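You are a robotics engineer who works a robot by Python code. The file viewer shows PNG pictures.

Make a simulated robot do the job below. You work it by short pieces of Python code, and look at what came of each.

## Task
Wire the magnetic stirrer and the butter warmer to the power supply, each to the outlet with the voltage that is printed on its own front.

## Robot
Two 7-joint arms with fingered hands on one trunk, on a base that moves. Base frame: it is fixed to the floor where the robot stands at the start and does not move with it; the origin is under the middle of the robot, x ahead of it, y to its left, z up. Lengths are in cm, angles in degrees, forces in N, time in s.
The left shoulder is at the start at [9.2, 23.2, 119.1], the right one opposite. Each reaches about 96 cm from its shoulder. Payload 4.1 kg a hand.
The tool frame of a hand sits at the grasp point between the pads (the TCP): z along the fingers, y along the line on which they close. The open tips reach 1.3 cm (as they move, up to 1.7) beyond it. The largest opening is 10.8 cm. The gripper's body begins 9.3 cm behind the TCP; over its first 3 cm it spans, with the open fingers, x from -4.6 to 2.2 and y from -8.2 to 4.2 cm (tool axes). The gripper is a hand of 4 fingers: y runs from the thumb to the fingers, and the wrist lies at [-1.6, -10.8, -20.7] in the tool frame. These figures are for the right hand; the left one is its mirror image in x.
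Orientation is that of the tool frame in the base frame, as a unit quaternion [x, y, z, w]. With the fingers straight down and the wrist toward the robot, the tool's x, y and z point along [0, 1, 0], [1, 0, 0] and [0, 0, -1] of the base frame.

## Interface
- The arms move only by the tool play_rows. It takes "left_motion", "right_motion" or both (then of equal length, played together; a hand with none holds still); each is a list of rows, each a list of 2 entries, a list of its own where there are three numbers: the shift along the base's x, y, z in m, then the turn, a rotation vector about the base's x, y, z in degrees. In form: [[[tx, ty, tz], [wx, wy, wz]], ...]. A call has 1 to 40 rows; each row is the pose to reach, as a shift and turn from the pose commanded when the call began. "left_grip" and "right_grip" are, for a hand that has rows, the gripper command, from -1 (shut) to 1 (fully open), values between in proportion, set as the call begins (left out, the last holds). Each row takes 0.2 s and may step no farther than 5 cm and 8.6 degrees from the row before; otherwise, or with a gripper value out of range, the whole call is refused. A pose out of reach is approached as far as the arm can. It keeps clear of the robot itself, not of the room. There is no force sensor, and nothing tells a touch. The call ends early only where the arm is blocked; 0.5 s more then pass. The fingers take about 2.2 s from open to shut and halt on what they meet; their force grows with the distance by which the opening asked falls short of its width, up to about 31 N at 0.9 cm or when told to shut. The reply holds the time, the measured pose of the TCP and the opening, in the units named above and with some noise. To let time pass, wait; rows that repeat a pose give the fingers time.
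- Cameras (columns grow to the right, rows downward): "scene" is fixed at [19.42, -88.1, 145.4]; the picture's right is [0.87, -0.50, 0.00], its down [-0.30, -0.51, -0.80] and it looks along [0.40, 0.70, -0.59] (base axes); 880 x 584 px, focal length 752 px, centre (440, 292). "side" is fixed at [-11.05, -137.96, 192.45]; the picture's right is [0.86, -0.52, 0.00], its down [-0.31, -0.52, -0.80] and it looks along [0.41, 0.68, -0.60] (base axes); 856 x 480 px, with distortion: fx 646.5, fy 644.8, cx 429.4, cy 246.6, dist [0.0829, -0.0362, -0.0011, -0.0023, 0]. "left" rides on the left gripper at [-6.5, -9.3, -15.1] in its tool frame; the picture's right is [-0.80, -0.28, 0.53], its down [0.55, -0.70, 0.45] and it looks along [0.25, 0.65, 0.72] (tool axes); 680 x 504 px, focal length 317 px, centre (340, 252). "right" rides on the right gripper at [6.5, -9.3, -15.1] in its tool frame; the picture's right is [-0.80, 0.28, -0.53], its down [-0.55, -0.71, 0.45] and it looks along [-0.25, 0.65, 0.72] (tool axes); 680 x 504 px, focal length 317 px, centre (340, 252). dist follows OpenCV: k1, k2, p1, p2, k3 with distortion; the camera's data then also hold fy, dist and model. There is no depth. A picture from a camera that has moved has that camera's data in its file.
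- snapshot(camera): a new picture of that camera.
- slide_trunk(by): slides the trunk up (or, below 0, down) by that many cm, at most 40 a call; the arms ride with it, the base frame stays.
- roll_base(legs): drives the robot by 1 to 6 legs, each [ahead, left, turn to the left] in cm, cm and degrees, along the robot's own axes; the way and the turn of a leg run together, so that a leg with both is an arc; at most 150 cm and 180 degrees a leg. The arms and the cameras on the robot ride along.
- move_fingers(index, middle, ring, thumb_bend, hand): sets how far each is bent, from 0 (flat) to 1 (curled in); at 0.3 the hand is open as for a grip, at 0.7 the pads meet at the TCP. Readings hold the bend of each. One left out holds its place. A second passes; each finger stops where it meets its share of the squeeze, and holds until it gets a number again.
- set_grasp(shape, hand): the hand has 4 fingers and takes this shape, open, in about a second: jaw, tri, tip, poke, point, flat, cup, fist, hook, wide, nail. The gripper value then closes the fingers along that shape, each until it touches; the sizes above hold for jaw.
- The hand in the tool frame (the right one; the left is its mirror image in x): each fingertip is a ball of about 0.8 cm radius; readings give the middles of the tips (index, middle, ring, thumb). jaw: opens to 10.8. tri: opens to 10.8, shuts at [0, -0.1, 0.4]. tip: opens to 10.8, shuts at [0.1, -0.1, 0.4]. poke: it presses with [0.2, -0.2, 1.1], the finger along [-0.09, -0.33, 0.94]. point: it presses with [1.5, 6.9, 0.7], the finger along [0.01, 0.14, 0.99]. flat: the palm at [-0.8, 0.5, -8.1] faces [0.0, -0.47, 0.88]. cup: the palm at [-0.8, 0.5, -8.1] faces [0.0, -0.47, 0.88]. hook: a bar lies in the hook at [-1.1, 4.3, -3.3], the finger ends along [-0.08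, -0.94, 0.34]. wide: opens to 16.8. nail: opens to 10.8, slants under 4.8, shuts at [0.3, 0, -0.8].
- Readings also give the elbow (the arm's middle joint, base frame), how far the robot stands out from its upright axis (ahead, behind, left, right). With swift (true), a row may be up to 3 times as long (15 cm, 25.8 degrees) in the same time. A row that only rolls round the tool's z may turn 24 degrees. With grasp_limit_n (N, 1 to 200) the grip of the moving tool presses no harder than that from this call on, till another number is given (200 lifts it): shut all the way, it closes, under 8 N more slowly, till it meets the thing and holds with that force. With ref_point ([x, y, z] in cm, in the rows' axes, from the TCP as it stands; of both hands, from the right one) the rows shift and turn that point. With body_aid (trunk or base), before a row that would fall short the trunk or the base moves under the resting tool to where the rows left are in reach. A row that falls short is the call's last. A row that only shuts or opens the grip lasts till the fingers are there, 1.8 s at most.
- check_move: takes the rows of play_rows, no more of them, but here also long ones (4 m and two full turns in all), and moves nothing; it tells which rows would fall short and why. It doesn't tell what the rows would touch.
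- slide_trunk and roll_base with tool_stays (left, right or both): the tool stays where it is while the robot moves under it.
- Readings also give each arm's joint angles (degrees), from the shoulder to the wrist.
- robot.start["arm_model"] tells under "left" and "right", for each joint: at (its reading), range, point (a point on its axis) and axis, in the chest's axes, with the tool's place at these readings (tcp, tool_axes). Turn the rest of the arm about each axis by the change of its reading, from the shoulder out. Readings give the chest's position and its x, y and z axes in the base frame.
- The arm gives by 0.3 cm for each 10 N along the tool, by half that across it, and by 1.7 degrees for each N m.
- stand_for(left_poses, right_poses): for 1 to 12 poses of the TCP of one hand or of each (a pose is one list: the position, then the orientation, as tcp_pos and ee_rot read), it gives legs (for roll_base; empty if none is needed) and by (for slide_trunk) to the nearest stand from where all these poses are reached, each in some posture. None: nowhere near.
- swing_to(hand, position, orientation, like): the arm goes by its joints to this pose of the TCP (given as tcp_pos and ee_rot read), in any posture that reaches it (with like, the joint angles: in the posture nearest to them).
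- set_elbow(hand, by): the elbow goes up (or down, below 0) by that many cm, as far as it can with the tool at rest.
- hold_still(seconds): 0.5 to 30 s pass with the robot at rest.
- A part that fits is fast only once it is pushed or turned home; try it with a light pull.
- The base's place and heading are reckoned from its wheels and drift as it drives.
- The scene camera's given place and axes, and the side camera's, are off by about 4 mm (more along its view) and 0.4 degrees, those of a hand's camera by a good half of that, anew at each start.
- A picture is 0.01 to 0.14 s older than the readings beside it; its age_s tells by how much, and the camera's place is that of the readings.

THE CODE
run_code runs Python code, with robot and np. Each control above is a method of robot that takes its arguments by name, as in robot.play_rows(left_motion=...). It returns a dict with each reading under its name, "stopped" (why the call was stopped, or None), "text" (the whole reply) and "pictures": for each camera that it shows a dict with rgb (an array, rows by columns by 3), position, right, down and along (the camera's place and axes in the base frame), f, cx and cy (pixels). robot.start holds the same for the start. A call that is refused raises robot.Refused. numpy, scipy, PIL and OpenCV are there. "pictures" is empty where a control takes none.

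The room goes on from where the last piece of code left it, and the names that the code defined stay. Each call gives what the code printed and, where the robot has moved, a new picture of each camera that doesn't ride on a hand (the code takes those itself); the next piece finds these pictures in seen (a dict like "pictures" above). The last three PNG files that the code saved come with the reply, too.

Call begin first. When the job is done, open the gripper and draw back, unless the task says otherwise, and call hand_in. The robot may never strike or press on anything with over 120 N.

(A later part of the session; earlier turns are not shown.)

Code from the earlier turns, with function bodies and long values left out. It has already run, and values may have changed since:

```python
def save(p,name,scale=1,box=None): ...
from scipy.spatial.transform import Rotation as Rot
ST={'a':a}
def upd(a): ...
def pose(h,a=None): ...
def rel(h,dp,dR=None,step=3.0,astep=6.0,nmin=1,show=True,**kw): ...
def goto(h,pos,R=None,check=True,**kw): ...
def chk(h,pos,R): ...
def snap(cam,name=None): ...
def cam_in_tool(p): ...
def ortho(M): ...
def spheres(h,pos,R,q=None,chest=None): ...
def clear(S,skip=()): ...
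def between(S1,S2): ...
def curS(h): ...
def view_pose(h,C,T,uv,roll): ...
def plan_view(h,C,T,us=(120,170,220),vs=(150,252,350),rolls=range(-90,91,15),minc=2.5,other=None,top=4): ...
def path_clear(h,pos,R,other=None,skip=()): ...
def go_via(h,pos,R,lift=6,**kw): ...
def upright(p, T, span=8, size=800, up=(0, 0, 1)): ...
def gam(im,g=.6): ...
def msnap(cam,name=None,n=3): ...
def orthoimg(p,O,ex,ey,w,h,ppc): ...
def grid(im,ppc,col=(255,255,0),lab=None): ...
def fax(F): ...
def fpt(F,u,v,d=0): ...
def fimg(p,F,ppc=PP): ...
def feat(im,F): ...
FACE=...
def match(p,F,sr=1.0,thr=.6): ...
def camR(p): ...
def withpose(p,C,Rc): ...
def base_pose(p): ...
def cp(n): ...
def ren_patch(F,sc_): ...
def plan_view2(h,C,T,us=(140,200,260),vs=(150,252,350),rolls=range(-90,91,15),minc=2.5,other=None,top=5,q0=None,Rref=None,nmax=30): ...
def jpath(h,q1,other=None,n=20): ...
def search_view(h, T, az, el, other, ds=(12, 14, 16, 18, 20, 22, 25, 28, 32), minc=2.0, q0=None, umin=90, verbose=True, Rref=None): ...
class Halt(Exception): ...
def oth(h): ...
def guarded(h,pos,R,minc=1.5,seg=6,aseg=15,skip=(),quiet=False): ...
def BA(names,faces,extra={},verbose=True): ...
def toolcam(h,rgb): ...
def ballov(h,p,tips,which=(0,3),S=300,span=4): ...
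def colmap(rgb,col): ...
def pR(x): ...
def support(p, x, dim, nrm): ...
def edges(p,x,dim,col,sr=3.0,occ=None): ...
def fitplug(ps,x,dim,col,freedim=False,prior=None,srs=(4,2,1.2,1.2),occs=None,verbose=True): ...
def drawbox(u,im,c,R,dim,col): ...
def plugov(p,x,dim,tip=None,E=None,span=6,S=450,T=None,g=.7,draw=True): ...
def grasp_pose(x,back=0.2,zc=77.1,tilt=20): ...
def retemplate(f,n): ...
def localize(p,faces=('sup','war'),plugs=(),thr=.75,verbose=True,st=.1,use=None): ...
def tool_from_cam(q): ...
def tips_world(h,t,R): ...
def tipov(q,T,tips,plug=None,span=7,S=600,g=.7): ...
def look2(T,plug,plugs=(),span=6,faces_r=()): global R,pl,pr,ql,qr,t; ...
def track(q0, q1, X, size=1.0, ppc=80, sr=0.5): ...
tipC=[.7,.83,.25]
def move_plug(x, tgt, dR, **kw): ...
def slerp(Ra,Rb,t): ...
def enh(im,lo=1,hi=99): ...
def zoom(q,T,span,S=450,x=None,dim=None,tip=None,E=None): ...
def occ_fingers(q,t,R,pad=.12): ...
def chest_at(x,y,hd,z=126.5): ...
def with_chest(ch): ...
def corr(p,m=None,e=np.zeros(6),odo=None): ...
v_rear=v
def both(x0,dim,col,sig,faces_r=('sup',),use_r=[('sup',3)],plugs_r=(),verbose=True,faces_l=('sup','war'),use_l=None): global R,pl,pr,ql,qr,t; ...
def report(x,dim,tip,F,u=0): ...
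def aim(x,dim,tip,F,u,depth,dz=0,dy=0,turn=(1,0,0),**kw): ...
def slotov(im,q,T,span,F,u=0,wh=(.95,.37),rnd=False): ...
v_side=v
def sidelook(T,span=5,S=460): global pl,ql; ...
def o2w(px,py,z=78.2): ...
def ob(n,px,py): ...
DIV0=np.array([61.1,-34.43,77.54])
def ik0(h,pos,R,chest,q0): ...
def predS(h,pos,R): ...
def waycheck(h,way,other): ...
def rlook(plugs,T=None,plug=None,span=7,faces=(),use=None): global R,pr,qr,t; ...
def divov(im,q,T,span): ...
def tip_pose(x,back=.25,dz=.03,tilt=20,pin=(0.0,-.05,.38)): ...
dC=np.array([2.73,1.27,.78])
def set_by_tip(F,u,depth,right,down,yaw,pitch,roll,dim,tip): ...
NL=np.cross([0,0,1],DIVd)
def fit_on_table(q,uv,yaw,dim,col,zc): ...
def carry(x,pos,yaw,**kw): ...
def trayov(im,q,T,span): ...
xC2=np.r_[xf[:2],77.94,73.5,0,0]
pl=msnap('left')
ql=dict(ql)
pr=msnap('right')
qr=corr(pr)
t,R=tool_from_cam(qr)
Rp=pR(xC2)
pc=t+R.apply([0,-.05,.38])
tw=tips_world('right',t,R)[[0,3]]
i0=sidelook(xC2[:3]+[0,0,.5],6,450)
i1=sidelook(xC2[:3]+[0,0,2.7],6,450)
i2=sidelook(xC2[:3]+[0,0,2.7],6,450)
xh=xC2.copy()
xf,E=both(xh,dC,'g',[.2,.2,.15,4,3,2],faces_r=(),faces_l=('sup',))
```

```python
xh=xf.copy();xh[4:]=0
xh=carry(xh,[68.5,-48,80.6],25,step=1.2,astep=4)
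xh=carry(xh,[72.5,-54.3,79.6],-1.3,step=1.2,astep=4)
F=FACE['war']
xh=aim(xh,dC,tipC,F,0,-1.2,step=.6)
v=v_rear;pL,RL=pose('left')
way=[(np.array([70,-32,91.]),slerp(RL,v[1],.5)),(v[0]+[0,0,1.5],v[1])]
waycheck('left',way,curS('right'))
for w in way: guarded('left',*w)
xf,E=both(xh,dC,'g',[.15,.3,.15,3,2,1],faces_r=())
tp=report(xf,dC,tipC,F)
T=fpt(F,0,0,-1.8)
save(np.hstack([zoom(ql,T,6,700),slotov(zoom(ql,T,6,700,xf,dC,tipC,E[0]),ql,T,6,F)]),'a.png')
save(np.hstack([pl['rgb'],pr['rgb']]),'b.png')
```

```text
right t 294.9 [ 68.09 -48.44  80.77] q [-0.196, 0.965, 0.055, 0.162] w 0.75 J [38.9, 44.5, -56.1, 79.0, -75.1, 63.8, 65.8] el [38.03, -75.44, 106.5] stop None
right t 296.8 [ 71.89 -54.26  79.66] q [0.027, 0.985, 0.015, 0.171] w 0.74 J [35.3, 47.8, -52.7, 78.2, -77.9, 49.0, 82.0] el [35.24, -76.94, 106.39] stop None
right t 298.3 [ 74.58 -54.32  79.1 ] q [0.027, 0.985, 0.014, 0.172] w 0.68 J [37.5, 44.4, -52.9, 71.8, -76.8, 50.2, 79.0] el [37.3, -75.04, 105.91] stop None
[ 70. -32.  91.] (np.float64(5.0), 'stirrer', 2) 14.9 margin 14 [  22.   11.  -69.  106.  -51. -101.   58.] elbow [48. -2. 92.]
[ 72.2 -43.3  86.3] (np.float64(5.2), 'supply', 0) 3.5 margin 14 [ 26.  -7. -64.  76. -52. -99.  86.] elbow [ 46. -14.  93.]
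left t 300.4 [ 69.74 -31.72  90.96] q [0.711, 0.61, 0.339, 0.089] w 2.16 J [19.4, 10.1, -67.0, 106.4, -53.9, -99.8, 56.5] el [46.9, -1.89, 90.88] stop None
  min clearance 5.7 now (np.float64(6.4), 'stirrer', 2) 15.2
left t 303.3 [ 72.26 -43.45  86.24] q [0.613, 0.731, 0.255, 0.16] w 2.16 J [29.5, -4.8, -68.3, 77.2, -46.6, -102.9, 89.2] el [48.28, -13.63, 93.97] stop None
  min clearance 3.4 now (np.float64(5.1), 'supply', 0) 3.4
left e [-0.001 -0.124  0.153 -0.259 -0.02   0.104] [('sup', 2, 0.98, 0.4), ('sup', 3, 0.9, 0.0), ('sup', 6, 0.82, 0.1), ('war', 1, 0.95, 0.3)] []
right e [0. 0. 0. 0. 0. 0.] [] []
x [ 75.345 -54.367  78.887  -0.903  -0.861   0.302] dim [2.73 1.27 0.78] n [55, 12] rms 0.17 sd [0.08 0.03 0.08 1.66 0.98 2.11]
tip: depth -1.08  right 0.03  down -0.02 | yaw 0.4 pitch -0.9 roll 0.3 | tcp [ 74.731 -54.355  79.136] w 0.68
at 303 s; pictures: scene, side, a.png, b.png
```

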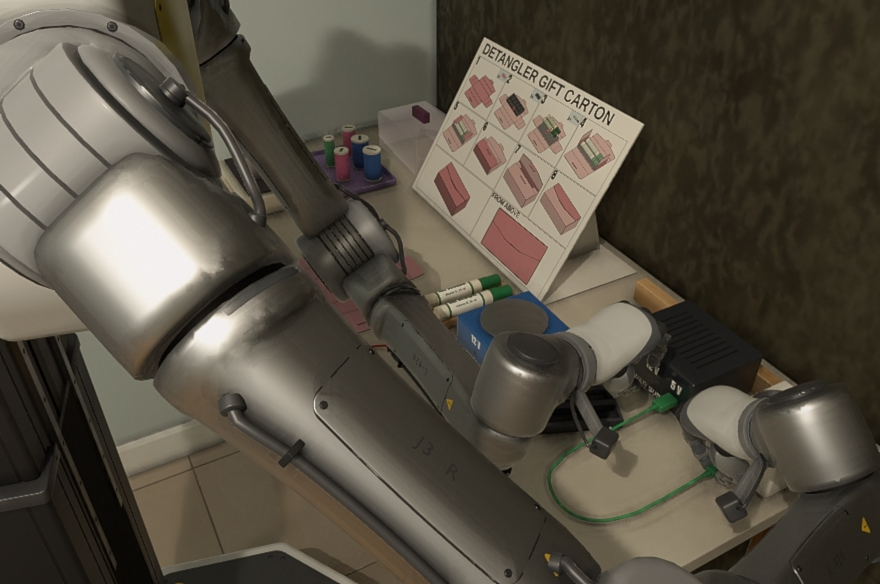

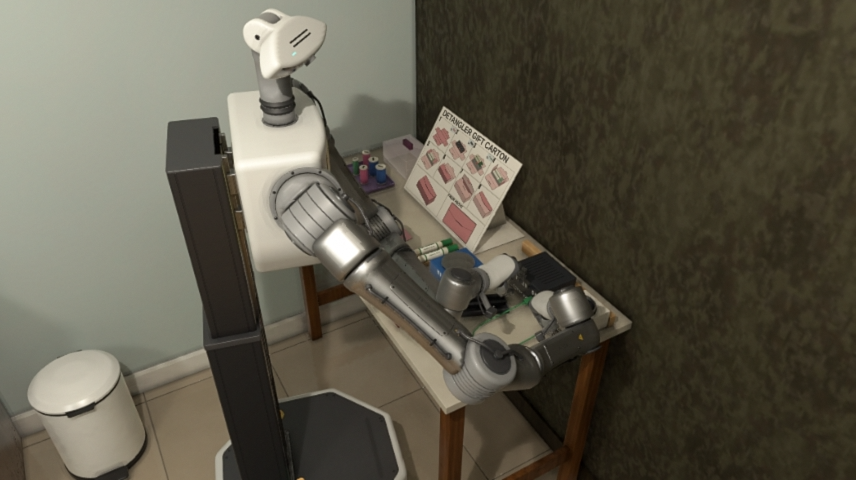

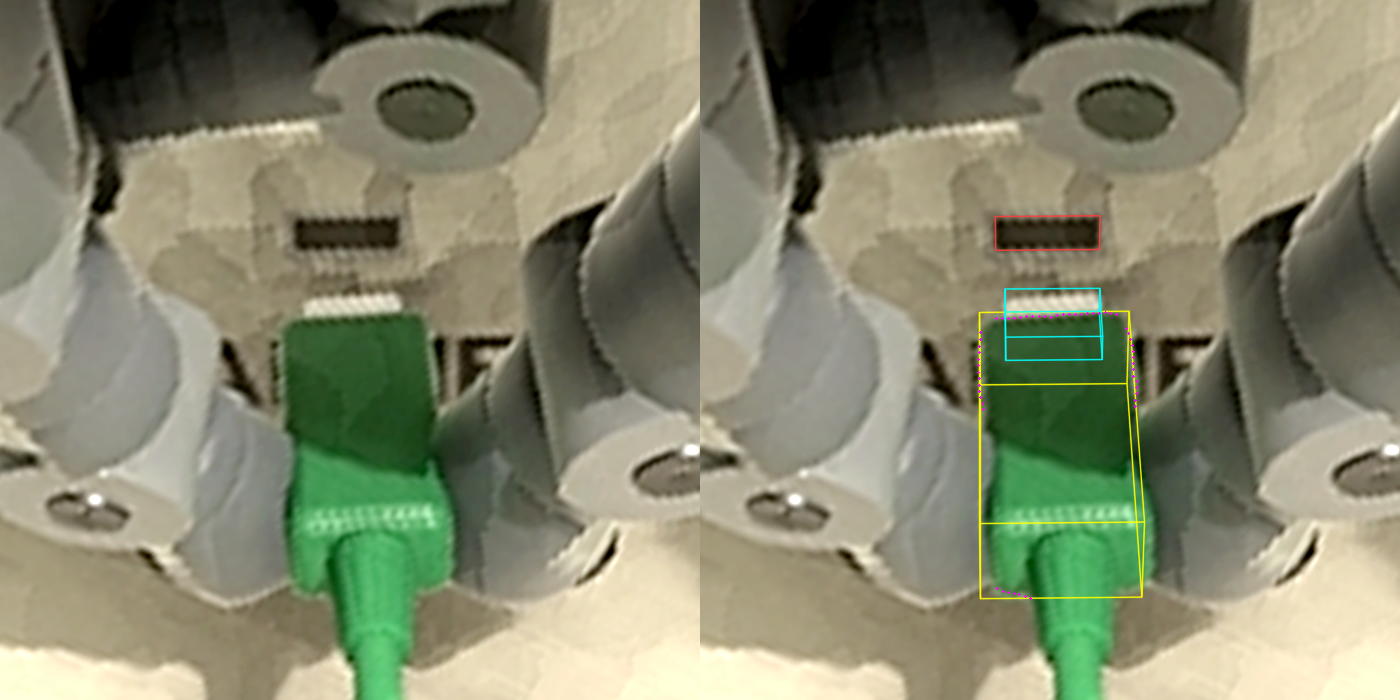

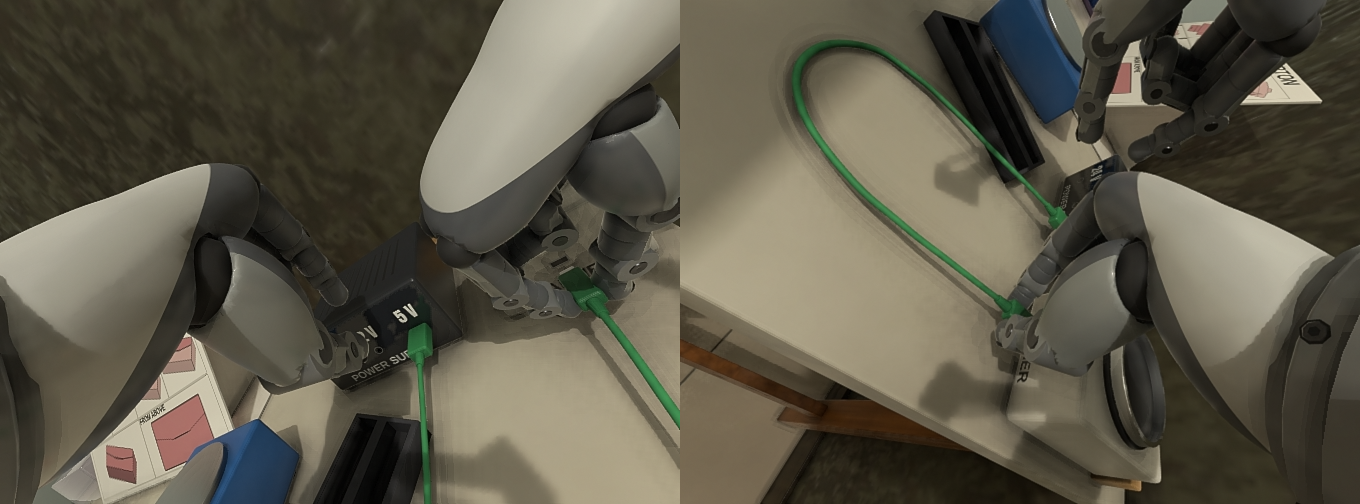

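```python
xm=set_by_tip(F,0,-1.1,.03,0,2.0,0,-3,dC,tipC)
xh=aim(xm,dC,tipC,F,0,-.55,turn=(1,0,1),step=.3,nmin=3)
i0=sidelook(T,6,700)
save(np.hstack([i0,slotov(zoom(ql,T,6,700,xh,dC,tipC),ql,T,6,F)]),'a.png');q_rear=ql
```

```text
right t 305.2 [ 75.2  -54.3   79.06] q [0.049, 0.983, 0.037, 0.171] w 0.69 J [36.5, 43.4, -51.3, 70.3, -74.3, 49.9, 78.0] el [37.1, -74.96, 105.03] stop None
at 305 s; pictures: scene, side, a.png
```

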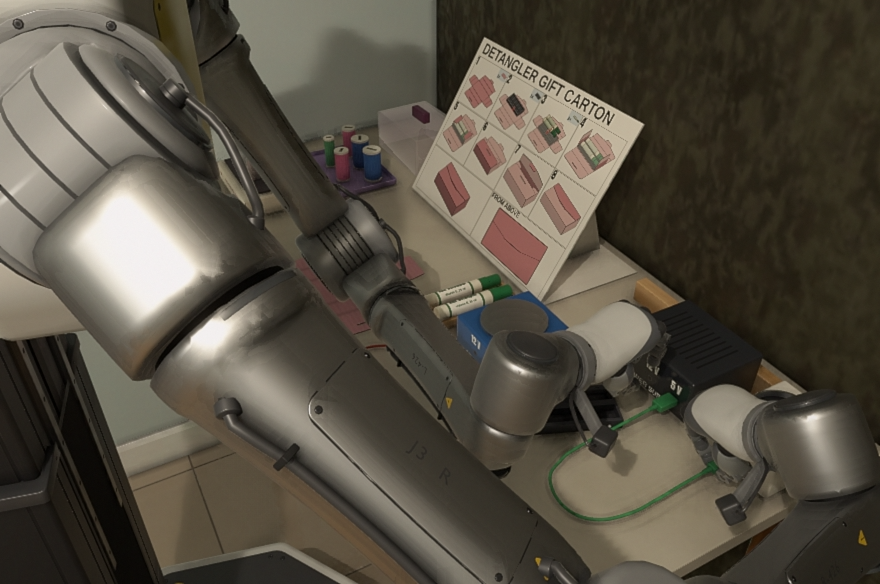

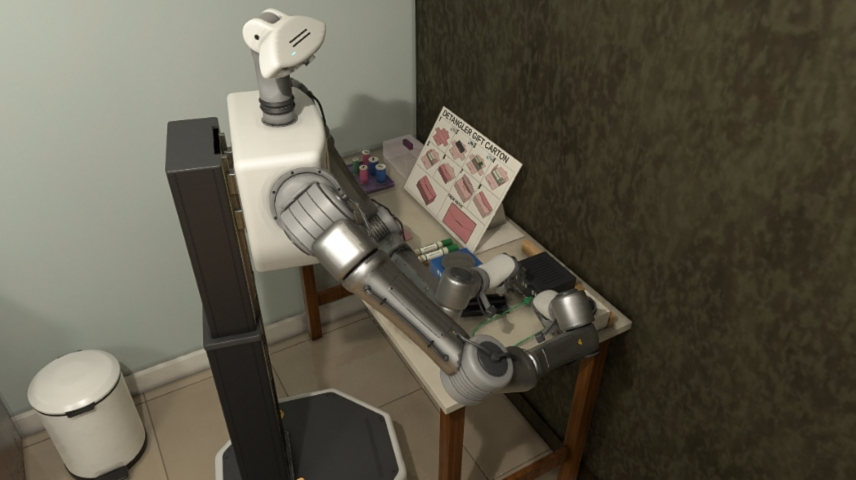

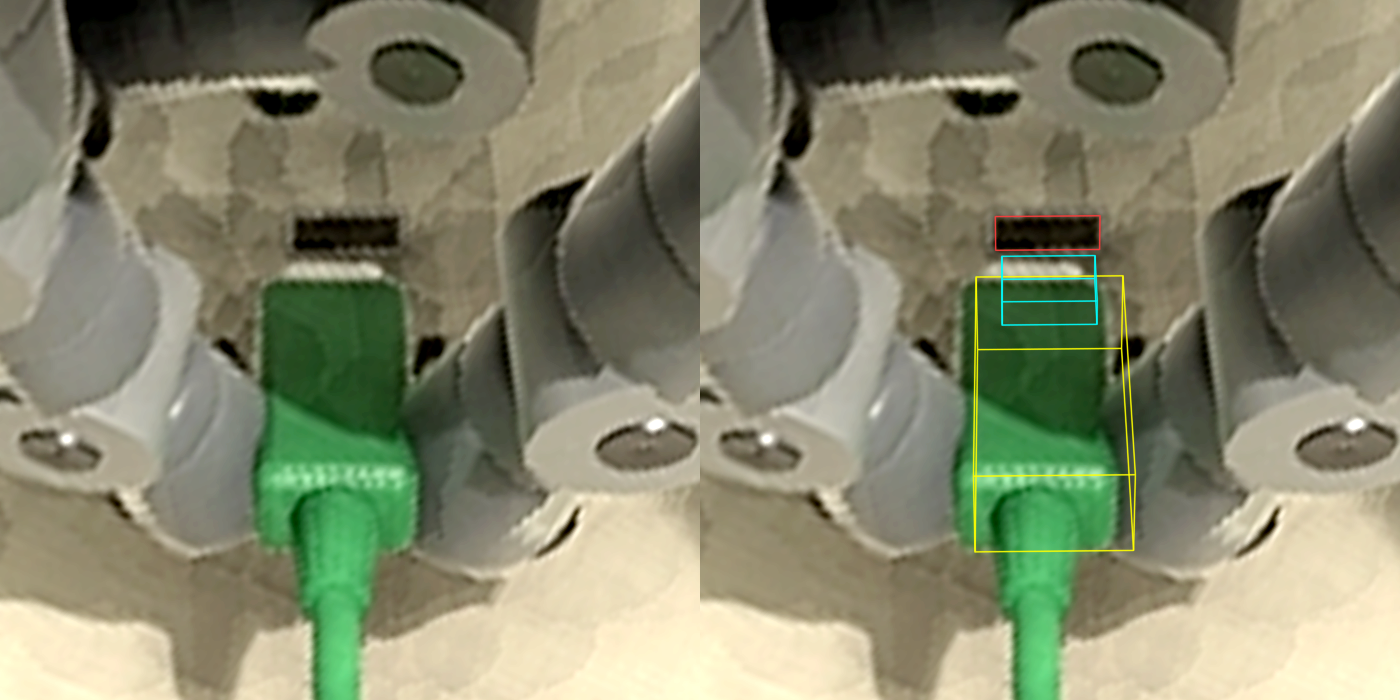

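```python
n_,ex_,ey_=fax(F)
rel('right',.115*ex_,nmin=3)
i0=sidelook(T,6,700)
save(np.hstack([i0,slotov(zoom(ql,T,6,700,xh,dC,tipC),ql,T,6,F)]),'a.png');q_rear=ql
```

```text
right t 306.4 [ 75.18 -54.2   79.12] q [0.049, 0.983, 0.037, 0.171] w 0.68 J [36.5, 43.5, -51.3, 70.2, -74.2, 50.0, 77.8] el [37.34, -74.99, 105.23] stop None
at 306 s; pictures: scene, side, a.png
```

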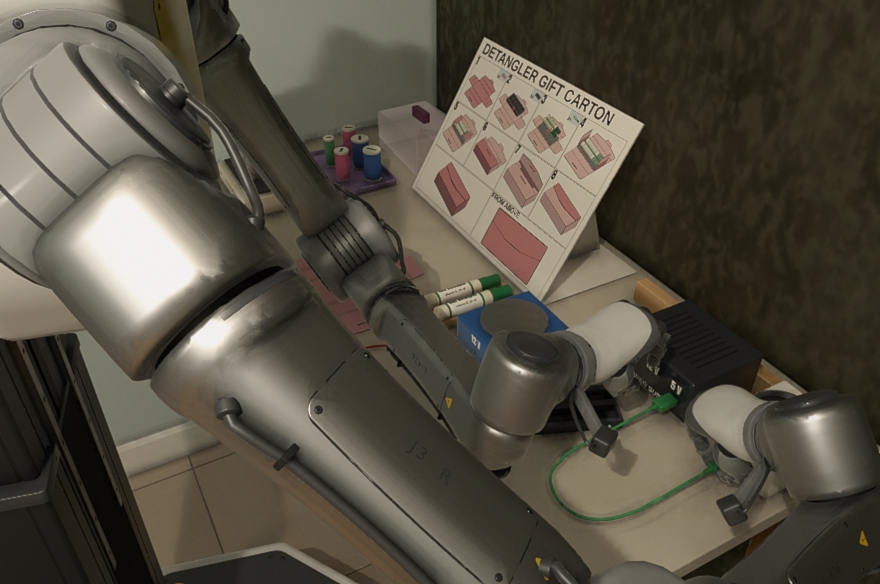

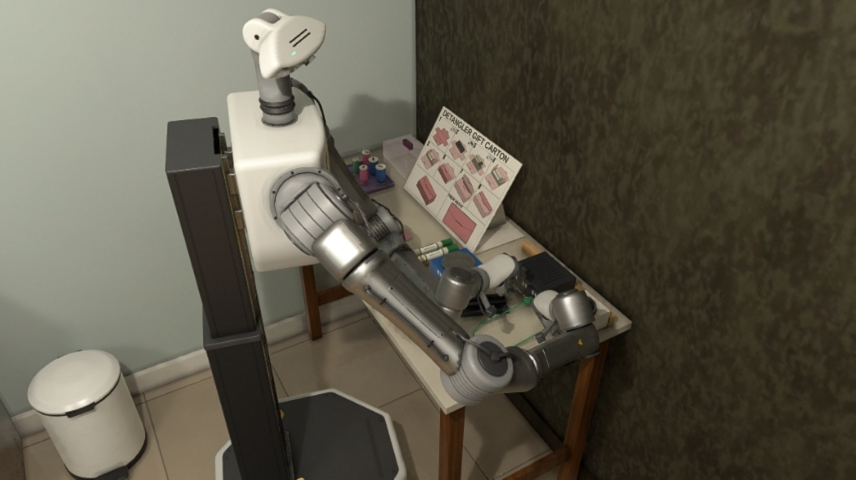

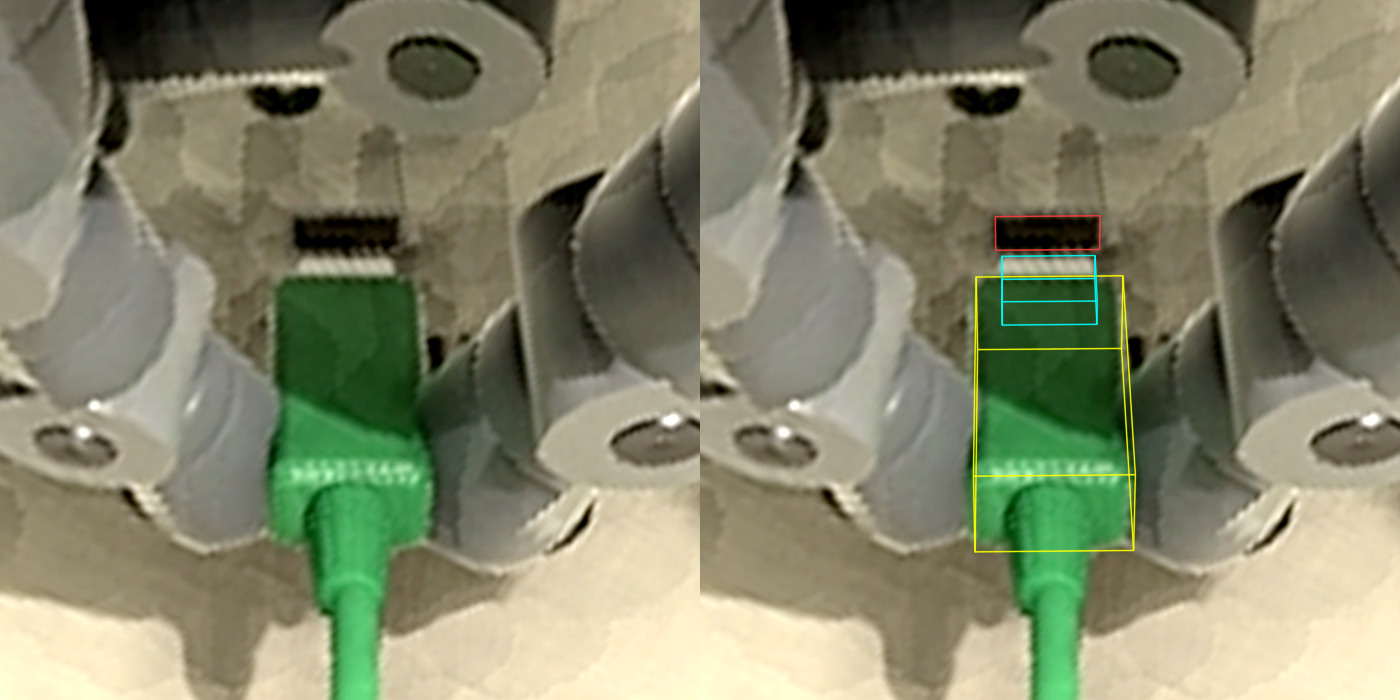

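```python
v=v_side;pL,RL=pose('left')
way=[(np.array([76,-39,92.]),slerp(RL,v[1],.4)),(np.array([86,-42,92.]),slerp(RL,v[1],.9)),(v[0]+[0,0,.3],v[1])]
waycheck('left',way,curS('right'))
for w in way: guarded('left',*w)
pl=msnap('left',n=4)
ql=localize(pl,faces=('war',),st=.12)
T=F['O']+[-1.2,0,.2]
save(np.hstack([zoom(ql,T,5,700),slotov(zoom(ql,T,5,700,xh,dC,tipC),ql,T,5,F)]),'a.png')
```

```text
[ 76. -39.  92.] (np.float64(5.5), 'supply', 0) 4.4 margin 14 [ 36.  18. -78.  99. -46. -87.  73.] elbow [57. -1. 97.]
[ 86. -42.  92.] (np.float64(4.6), 'stirrer', 25) 8.2 margin 34 [ 53.  34. -89.  86. -56. -45.  81.] elbow [ 66.   4. 108.]
[ 87.5 -47.2  88.9] (np.float64(3.4), 'supply', 2) 3.9 margin 50 [ 57.  27. -91.  71. -67. -36.  92.] elbow [ 67.  -1. 108.]
left t 308.9 [ 76.15 -39.13  92.06] q [0.757, 0.497, 0.373, 0.203] w 2.16 J [36.1, 18.4, -78.6, 99.0, -46.6, -88.2, 72.7] el [57.3, -0.88, 97.16] stop None
  min clearance 5.3 now (np.float64(7.3), 'supply', 1) 8.9
left t 312.0 [ 85.91 -41.82  91.98] q [0.843, 0.142, 0.464, 0.232] w 2.16 J [53.0, 35.2, -88.6, 87.8, -55.3, -45.0, 80.7] el [66.21, 4.66, 108.56] stop None
  min clearance 4.8 now (np.float64(4.9), 'stirrer', 18) 8.3
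left t 313.7 [ 87.6  -47.37  88.89] q [0.841, 0.067, 0.482, 0.236] w 2.16 J [56.5, 27.7, -90.5, 72.0, -67.0, -36.3, 91.3] el [66.89, -0.51, 108.31] stop None
  min clearance 3.5 now (np.float64(3.5), 'supply', 2) 3.9
left e [ 0.054 -0.03   0.098 -0.023 -0.006  0.027] [('war', 0, 0.95, 0.1), ('war', 1, 0.92, 0.5), ('war', 2, 0.92, 0.1)] []
at 314 s; pictures: scene, side, a.png
```

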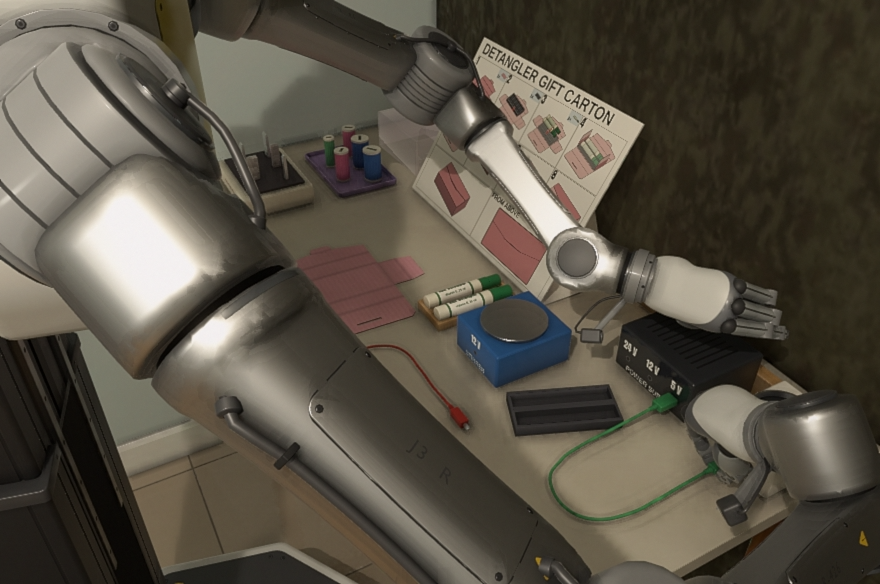

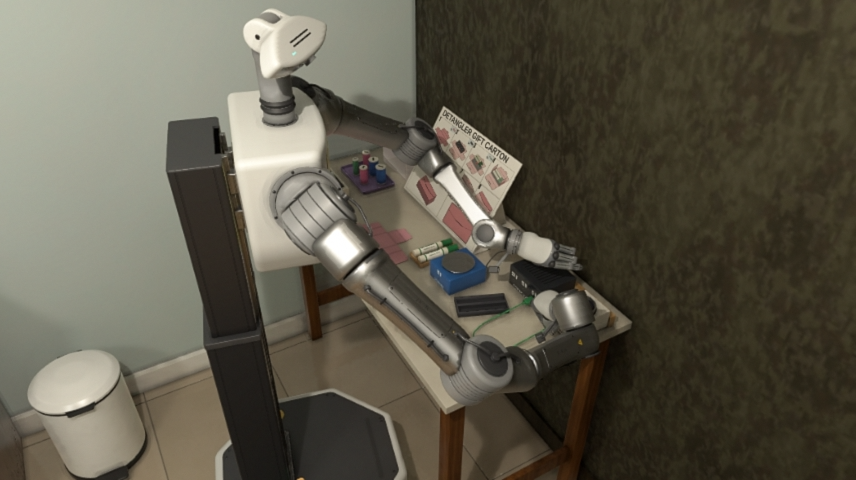

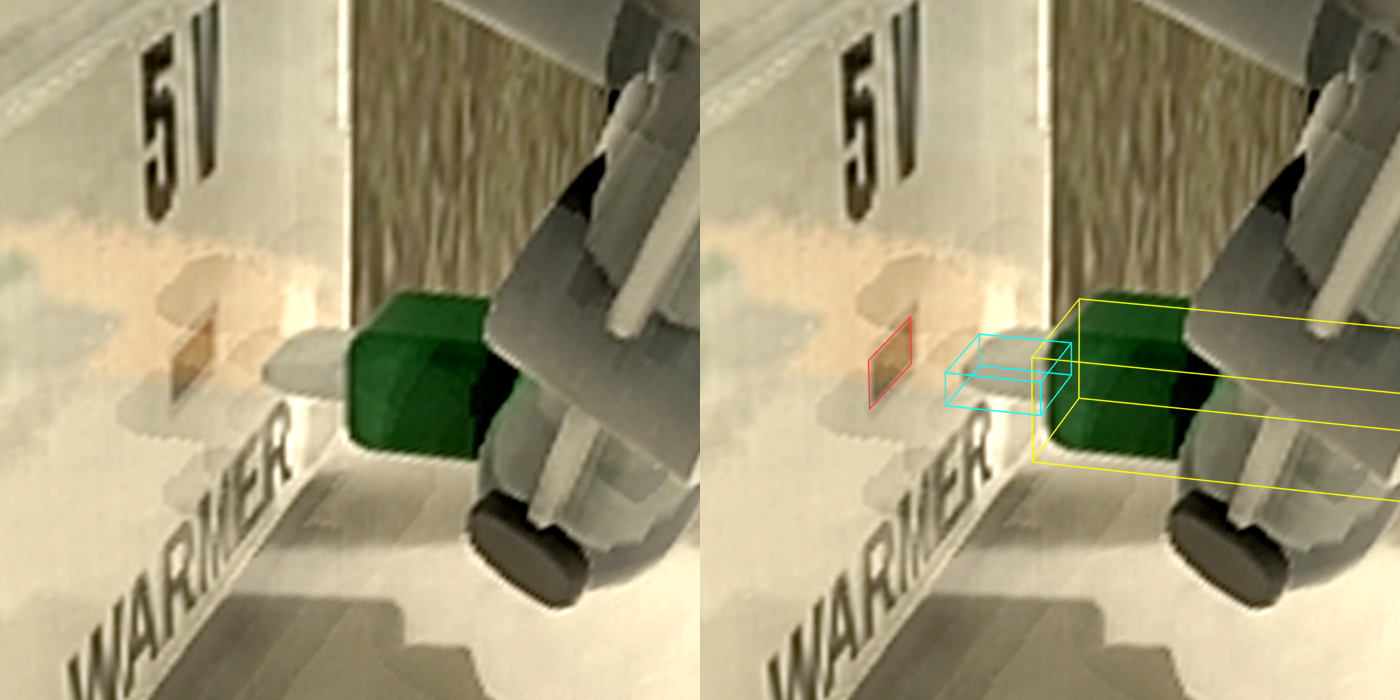

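```python
import inspect
F=FACE['war']; n_,ex_,ey_=fax(F)
print(n_,ex_,ey_)
print(pose('right'))
```

```text
[ 1.    -0.022  0.   ] [-0.022 -1.     0.   ] [ 0.  0. -1.]
(array([ 75.18, -54.17,  79.13]), Rotation.from_matrix(array([[-0.936,  0.086,  0.34 ],
                            [ 0.111,  0.992,  0.056],
                            [-0.333,  0.09 , -0.939]])))
at 314 s; pictures: none, as the robot has not moved
```

```python
r=rel('right', n_*0.45+np.array([0,0,-0.06]), nmin=3)
xh=xh.copy(); xh[:3]+=n_*0.45
T=F['O']+np.array([-0.7,0,0.1])
out=sidelook(T,4,700)
print(type(out))
```

```text
right t 314.6 [ 75.5  -54.37  78.98] q [0.049, 0.983, 0.037, 0.171] w 0.68 J [36.8, 43.1, -51.3, 69.5, -74.0, 50.2, 77.5] el [37.63, -74.58, 105.4] stop None
<class 'numpy.ndarray'>
at 315 s; pictures: scene, side
```

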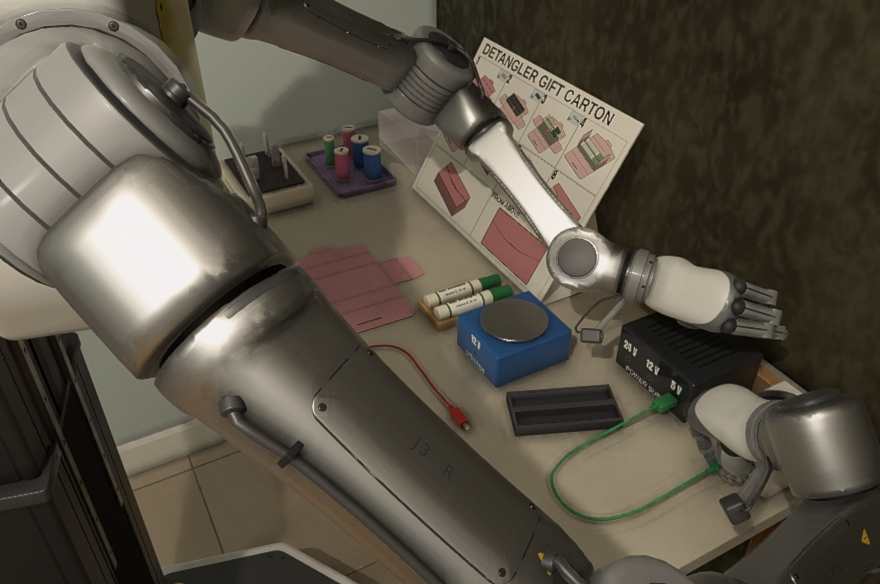

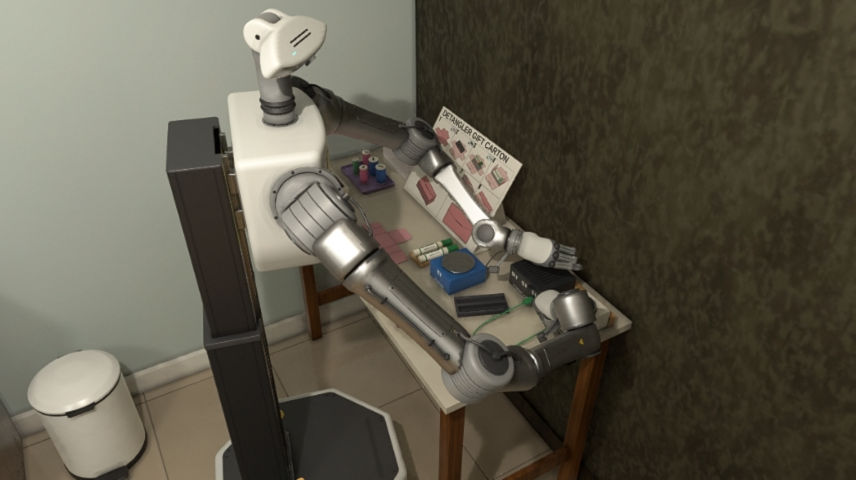

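```python
from PIL import Image
print(out.shape,out.dtype)
try:
    im=slotov(out.copy(),ql,T,4,F)
    print(type(im))
except Exception as e:
    print('err',e); im=None
a=np.hstack([out, im if im is not None else out])
Image.fromarray(a.astype(np.uint8)).save('a.png')
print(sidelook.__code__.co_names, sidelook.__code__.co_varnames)
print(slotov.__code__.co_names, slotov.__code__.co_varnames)
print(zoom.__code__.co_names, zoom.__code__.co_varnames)
```

```text
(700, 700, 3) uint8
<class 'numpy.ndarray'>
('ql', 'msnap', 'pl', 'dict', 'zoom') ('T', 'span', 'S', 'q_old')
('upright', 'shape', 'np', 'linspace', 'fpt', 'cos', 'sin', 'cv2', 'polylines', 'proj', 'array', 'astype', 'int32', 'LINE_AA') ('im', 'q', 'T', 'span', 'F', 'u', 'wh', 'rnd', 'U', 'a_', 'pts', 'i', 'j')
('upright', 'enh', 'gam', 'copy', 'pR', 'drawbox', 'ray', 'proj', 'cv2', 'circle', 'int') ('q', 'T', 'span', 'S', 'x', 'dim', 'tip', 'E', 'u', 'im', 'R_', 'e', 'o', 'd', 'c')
at 315 s; pictures: a.png
```

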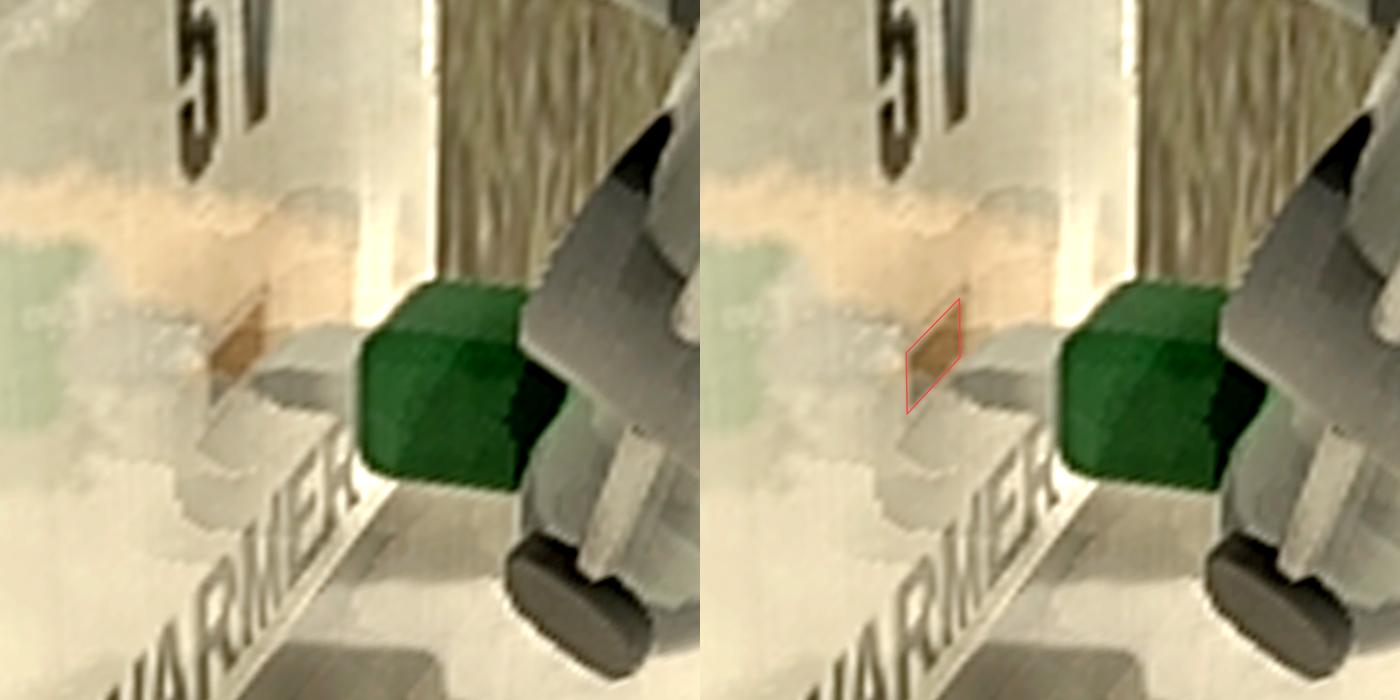

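```python
def xat(F,u,depth,dim,tip,right=0,down=0):
    return set_by_tip(F,u,depth,right,down,F['yaw'],0,0,dim,tip)
ims=[]
for dep in (-0.2,-0.3):
    x=xat(F,0,dep,dC,tipC)
    print(x)
    ims.append(zoom(ql,T,4,700,x=x,dim=dC,tip=tipC))
Image.fromarray(np.hstack(ims)).save('a.png')
```

```text
[ 76.227 -54.301  78.9    -2.526   0.      0.   ]
[ 76.127 -54.299  78.9    -2.526   0.      0.   ]
at 315 s; pictures: a.png
```

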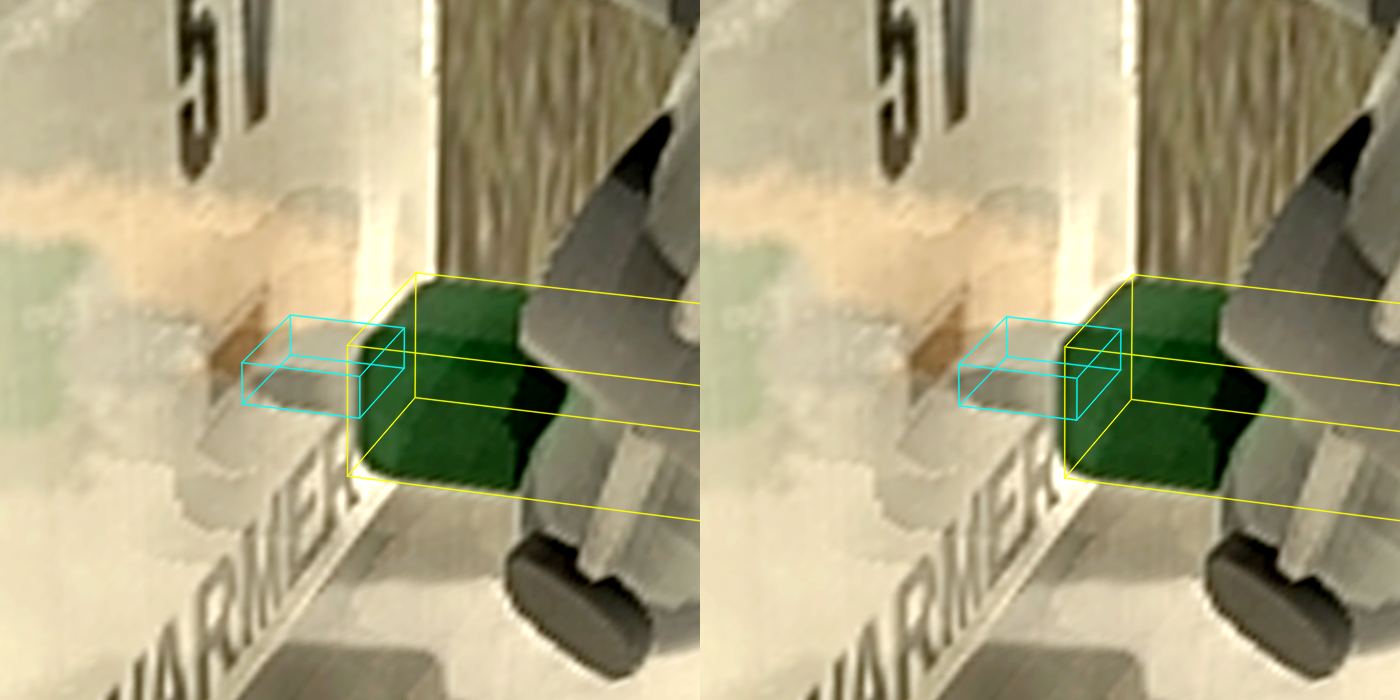

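```python
def xat(F,u,depth,dim,tip,right=0,down=0):
    return set_by_tip(F,u,depth,right,down,0,0,0,dim,tip)
ims=[]
for s in (0.3,0.25,0.25):
    r=rel('right', n_*s, nmin=3)
    ims.append(sidelook(T,4,500))
Image.fromarray(np.hstack(ims)).save('a.png')
```

```text
right t 315.6 [ 75.84 -54.4   78.96] q [0.049, 0.984, 0.038, 0.17] w 0.69 J [37.1, 42.8, -51.3, 68.8, -73.9, 50.5, 77.2] el [37.7, -74.73, 105.11] stop None
right t 316.5 [ 75.85 -54.28  78.98] q [0.049, 0.984, 0.037, 0.17] w 0.69 J [37.3, 42.6, -51.3, 68.5, -73.8, 50.6, 77.2] el [37.88, -74.38, 105.38] stop None
right t 317.3 [ 76.14 -54.26  79.09] q [0.049, 0.984, 0.038, 0.169] w 0.69 J [37.6, 42.3, -51.3, 67.9, -73.7, 50.8, 77.0] el [38.1, -74.41, 105.05] stop None
at 317 s; pictures: scene, side, a.png
```

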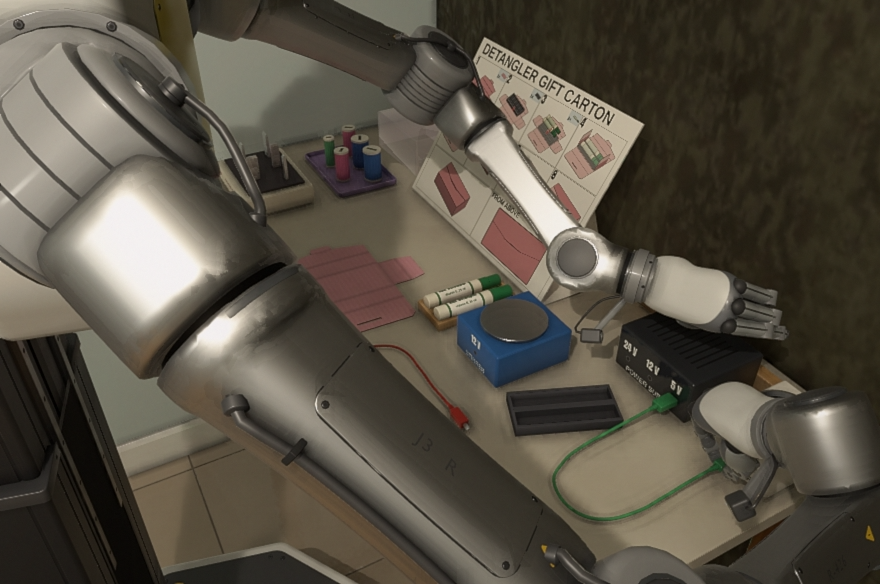

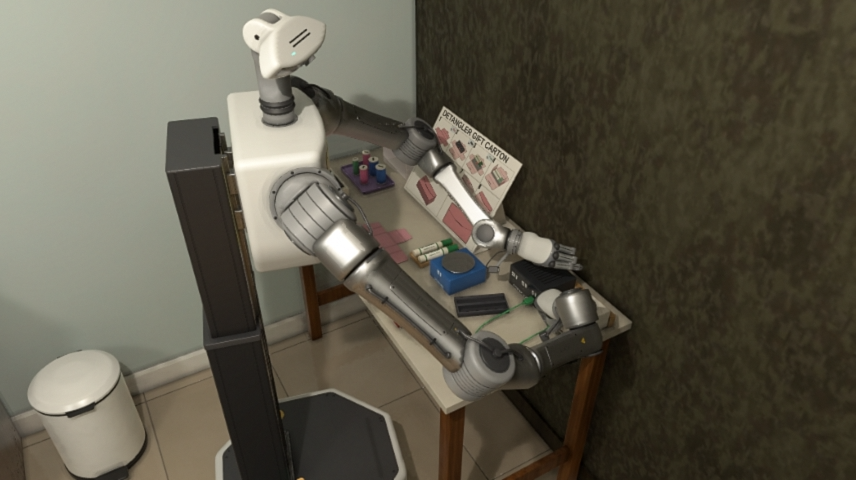

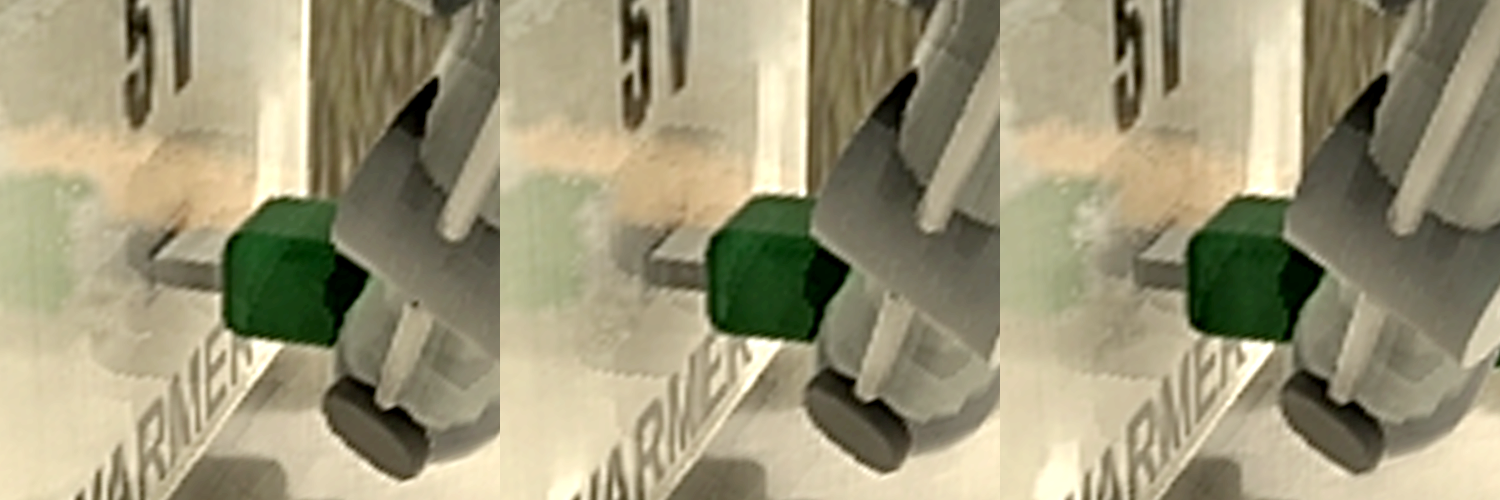

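```python
ims=[]
for s in (0.25,0.25):
    r=rel('right', n_*s, nmin=3)
    ims.append(sidelook(T,4,600))
Image.fromarray(np.hstack(ims)).save('a.png')
```

```text
right t 318.1 [ 76.34 -54.45  78.92] q [0.049, 0.984, 0.038, 0.168] w 0.69 J [37.7, 42.0, -51.3, 67.1, -73.5, 51.1, 76.5] el [38.23, -74.19, 105.14] stop None
right t 319.0 [ 76.66 -54.38  78.99] q [0.048, 0.984, 0.038, 0.168] w 0.69 J [38.1, 41.7, -51.3, 66.4, -73.3, 51.3, 76.2] el [38.62, -74.0, 105.18] stop None
at 319 s; pictures: scene, side, a.png
```

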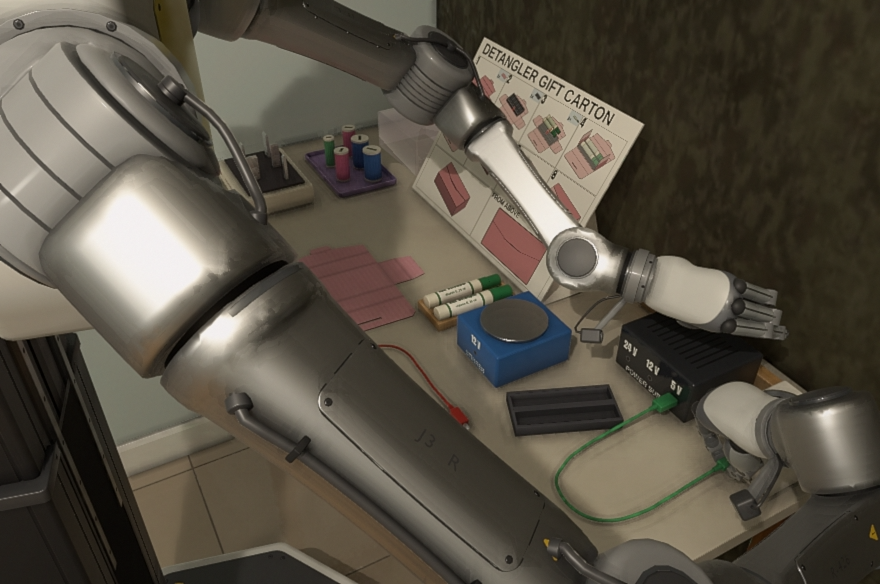

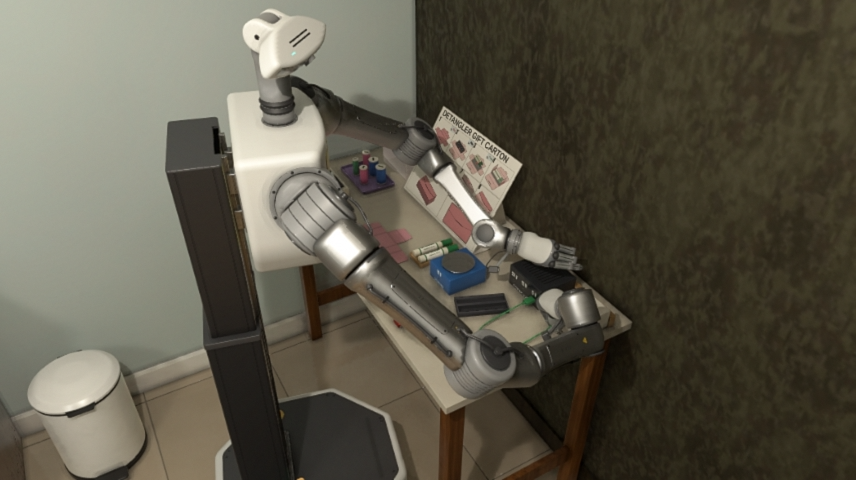

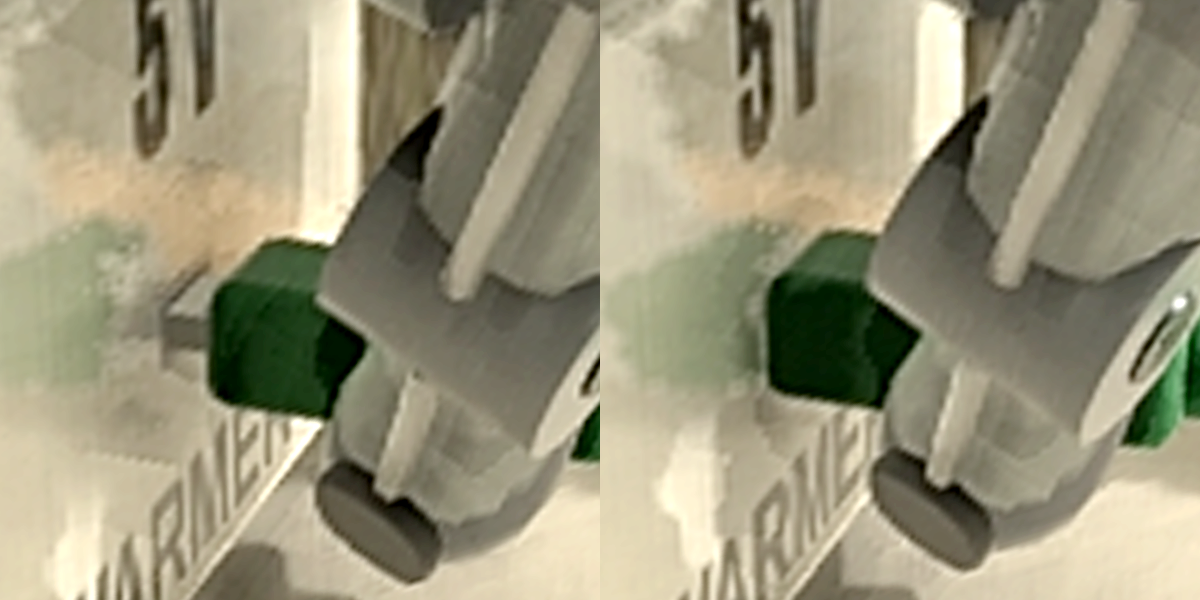

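```python
ims=[]
for s in (0.2,0.15):
    r=rel('right', n_*s, nmin=3)
    ims.append(sidelook(T,4,600))
Image.fromarray(np.hstack(ims)).save('a.png')
```

```text
right t 319.6 [ 76.69 -54.37  78.98] q [0.048, 0.984, 0.038, 0.168] w 0.69 J [38.2, 41.6, -51.3, 66.1, -73.2, 51.4, 76.1] el [38.58, -74.0, 105.31] stop None
right t 320.3 [ 76.78 -54.29  78.85] q [0.049, 0.984, 0.038, 0.167] w 0.73 J [38.3, 41.4, -51.4, 65.8, -73.2, 51.5, 76.0] el [38.85, -74.06, 105.33] stop None
at 320 s; pictures: scene, side, a.png
```

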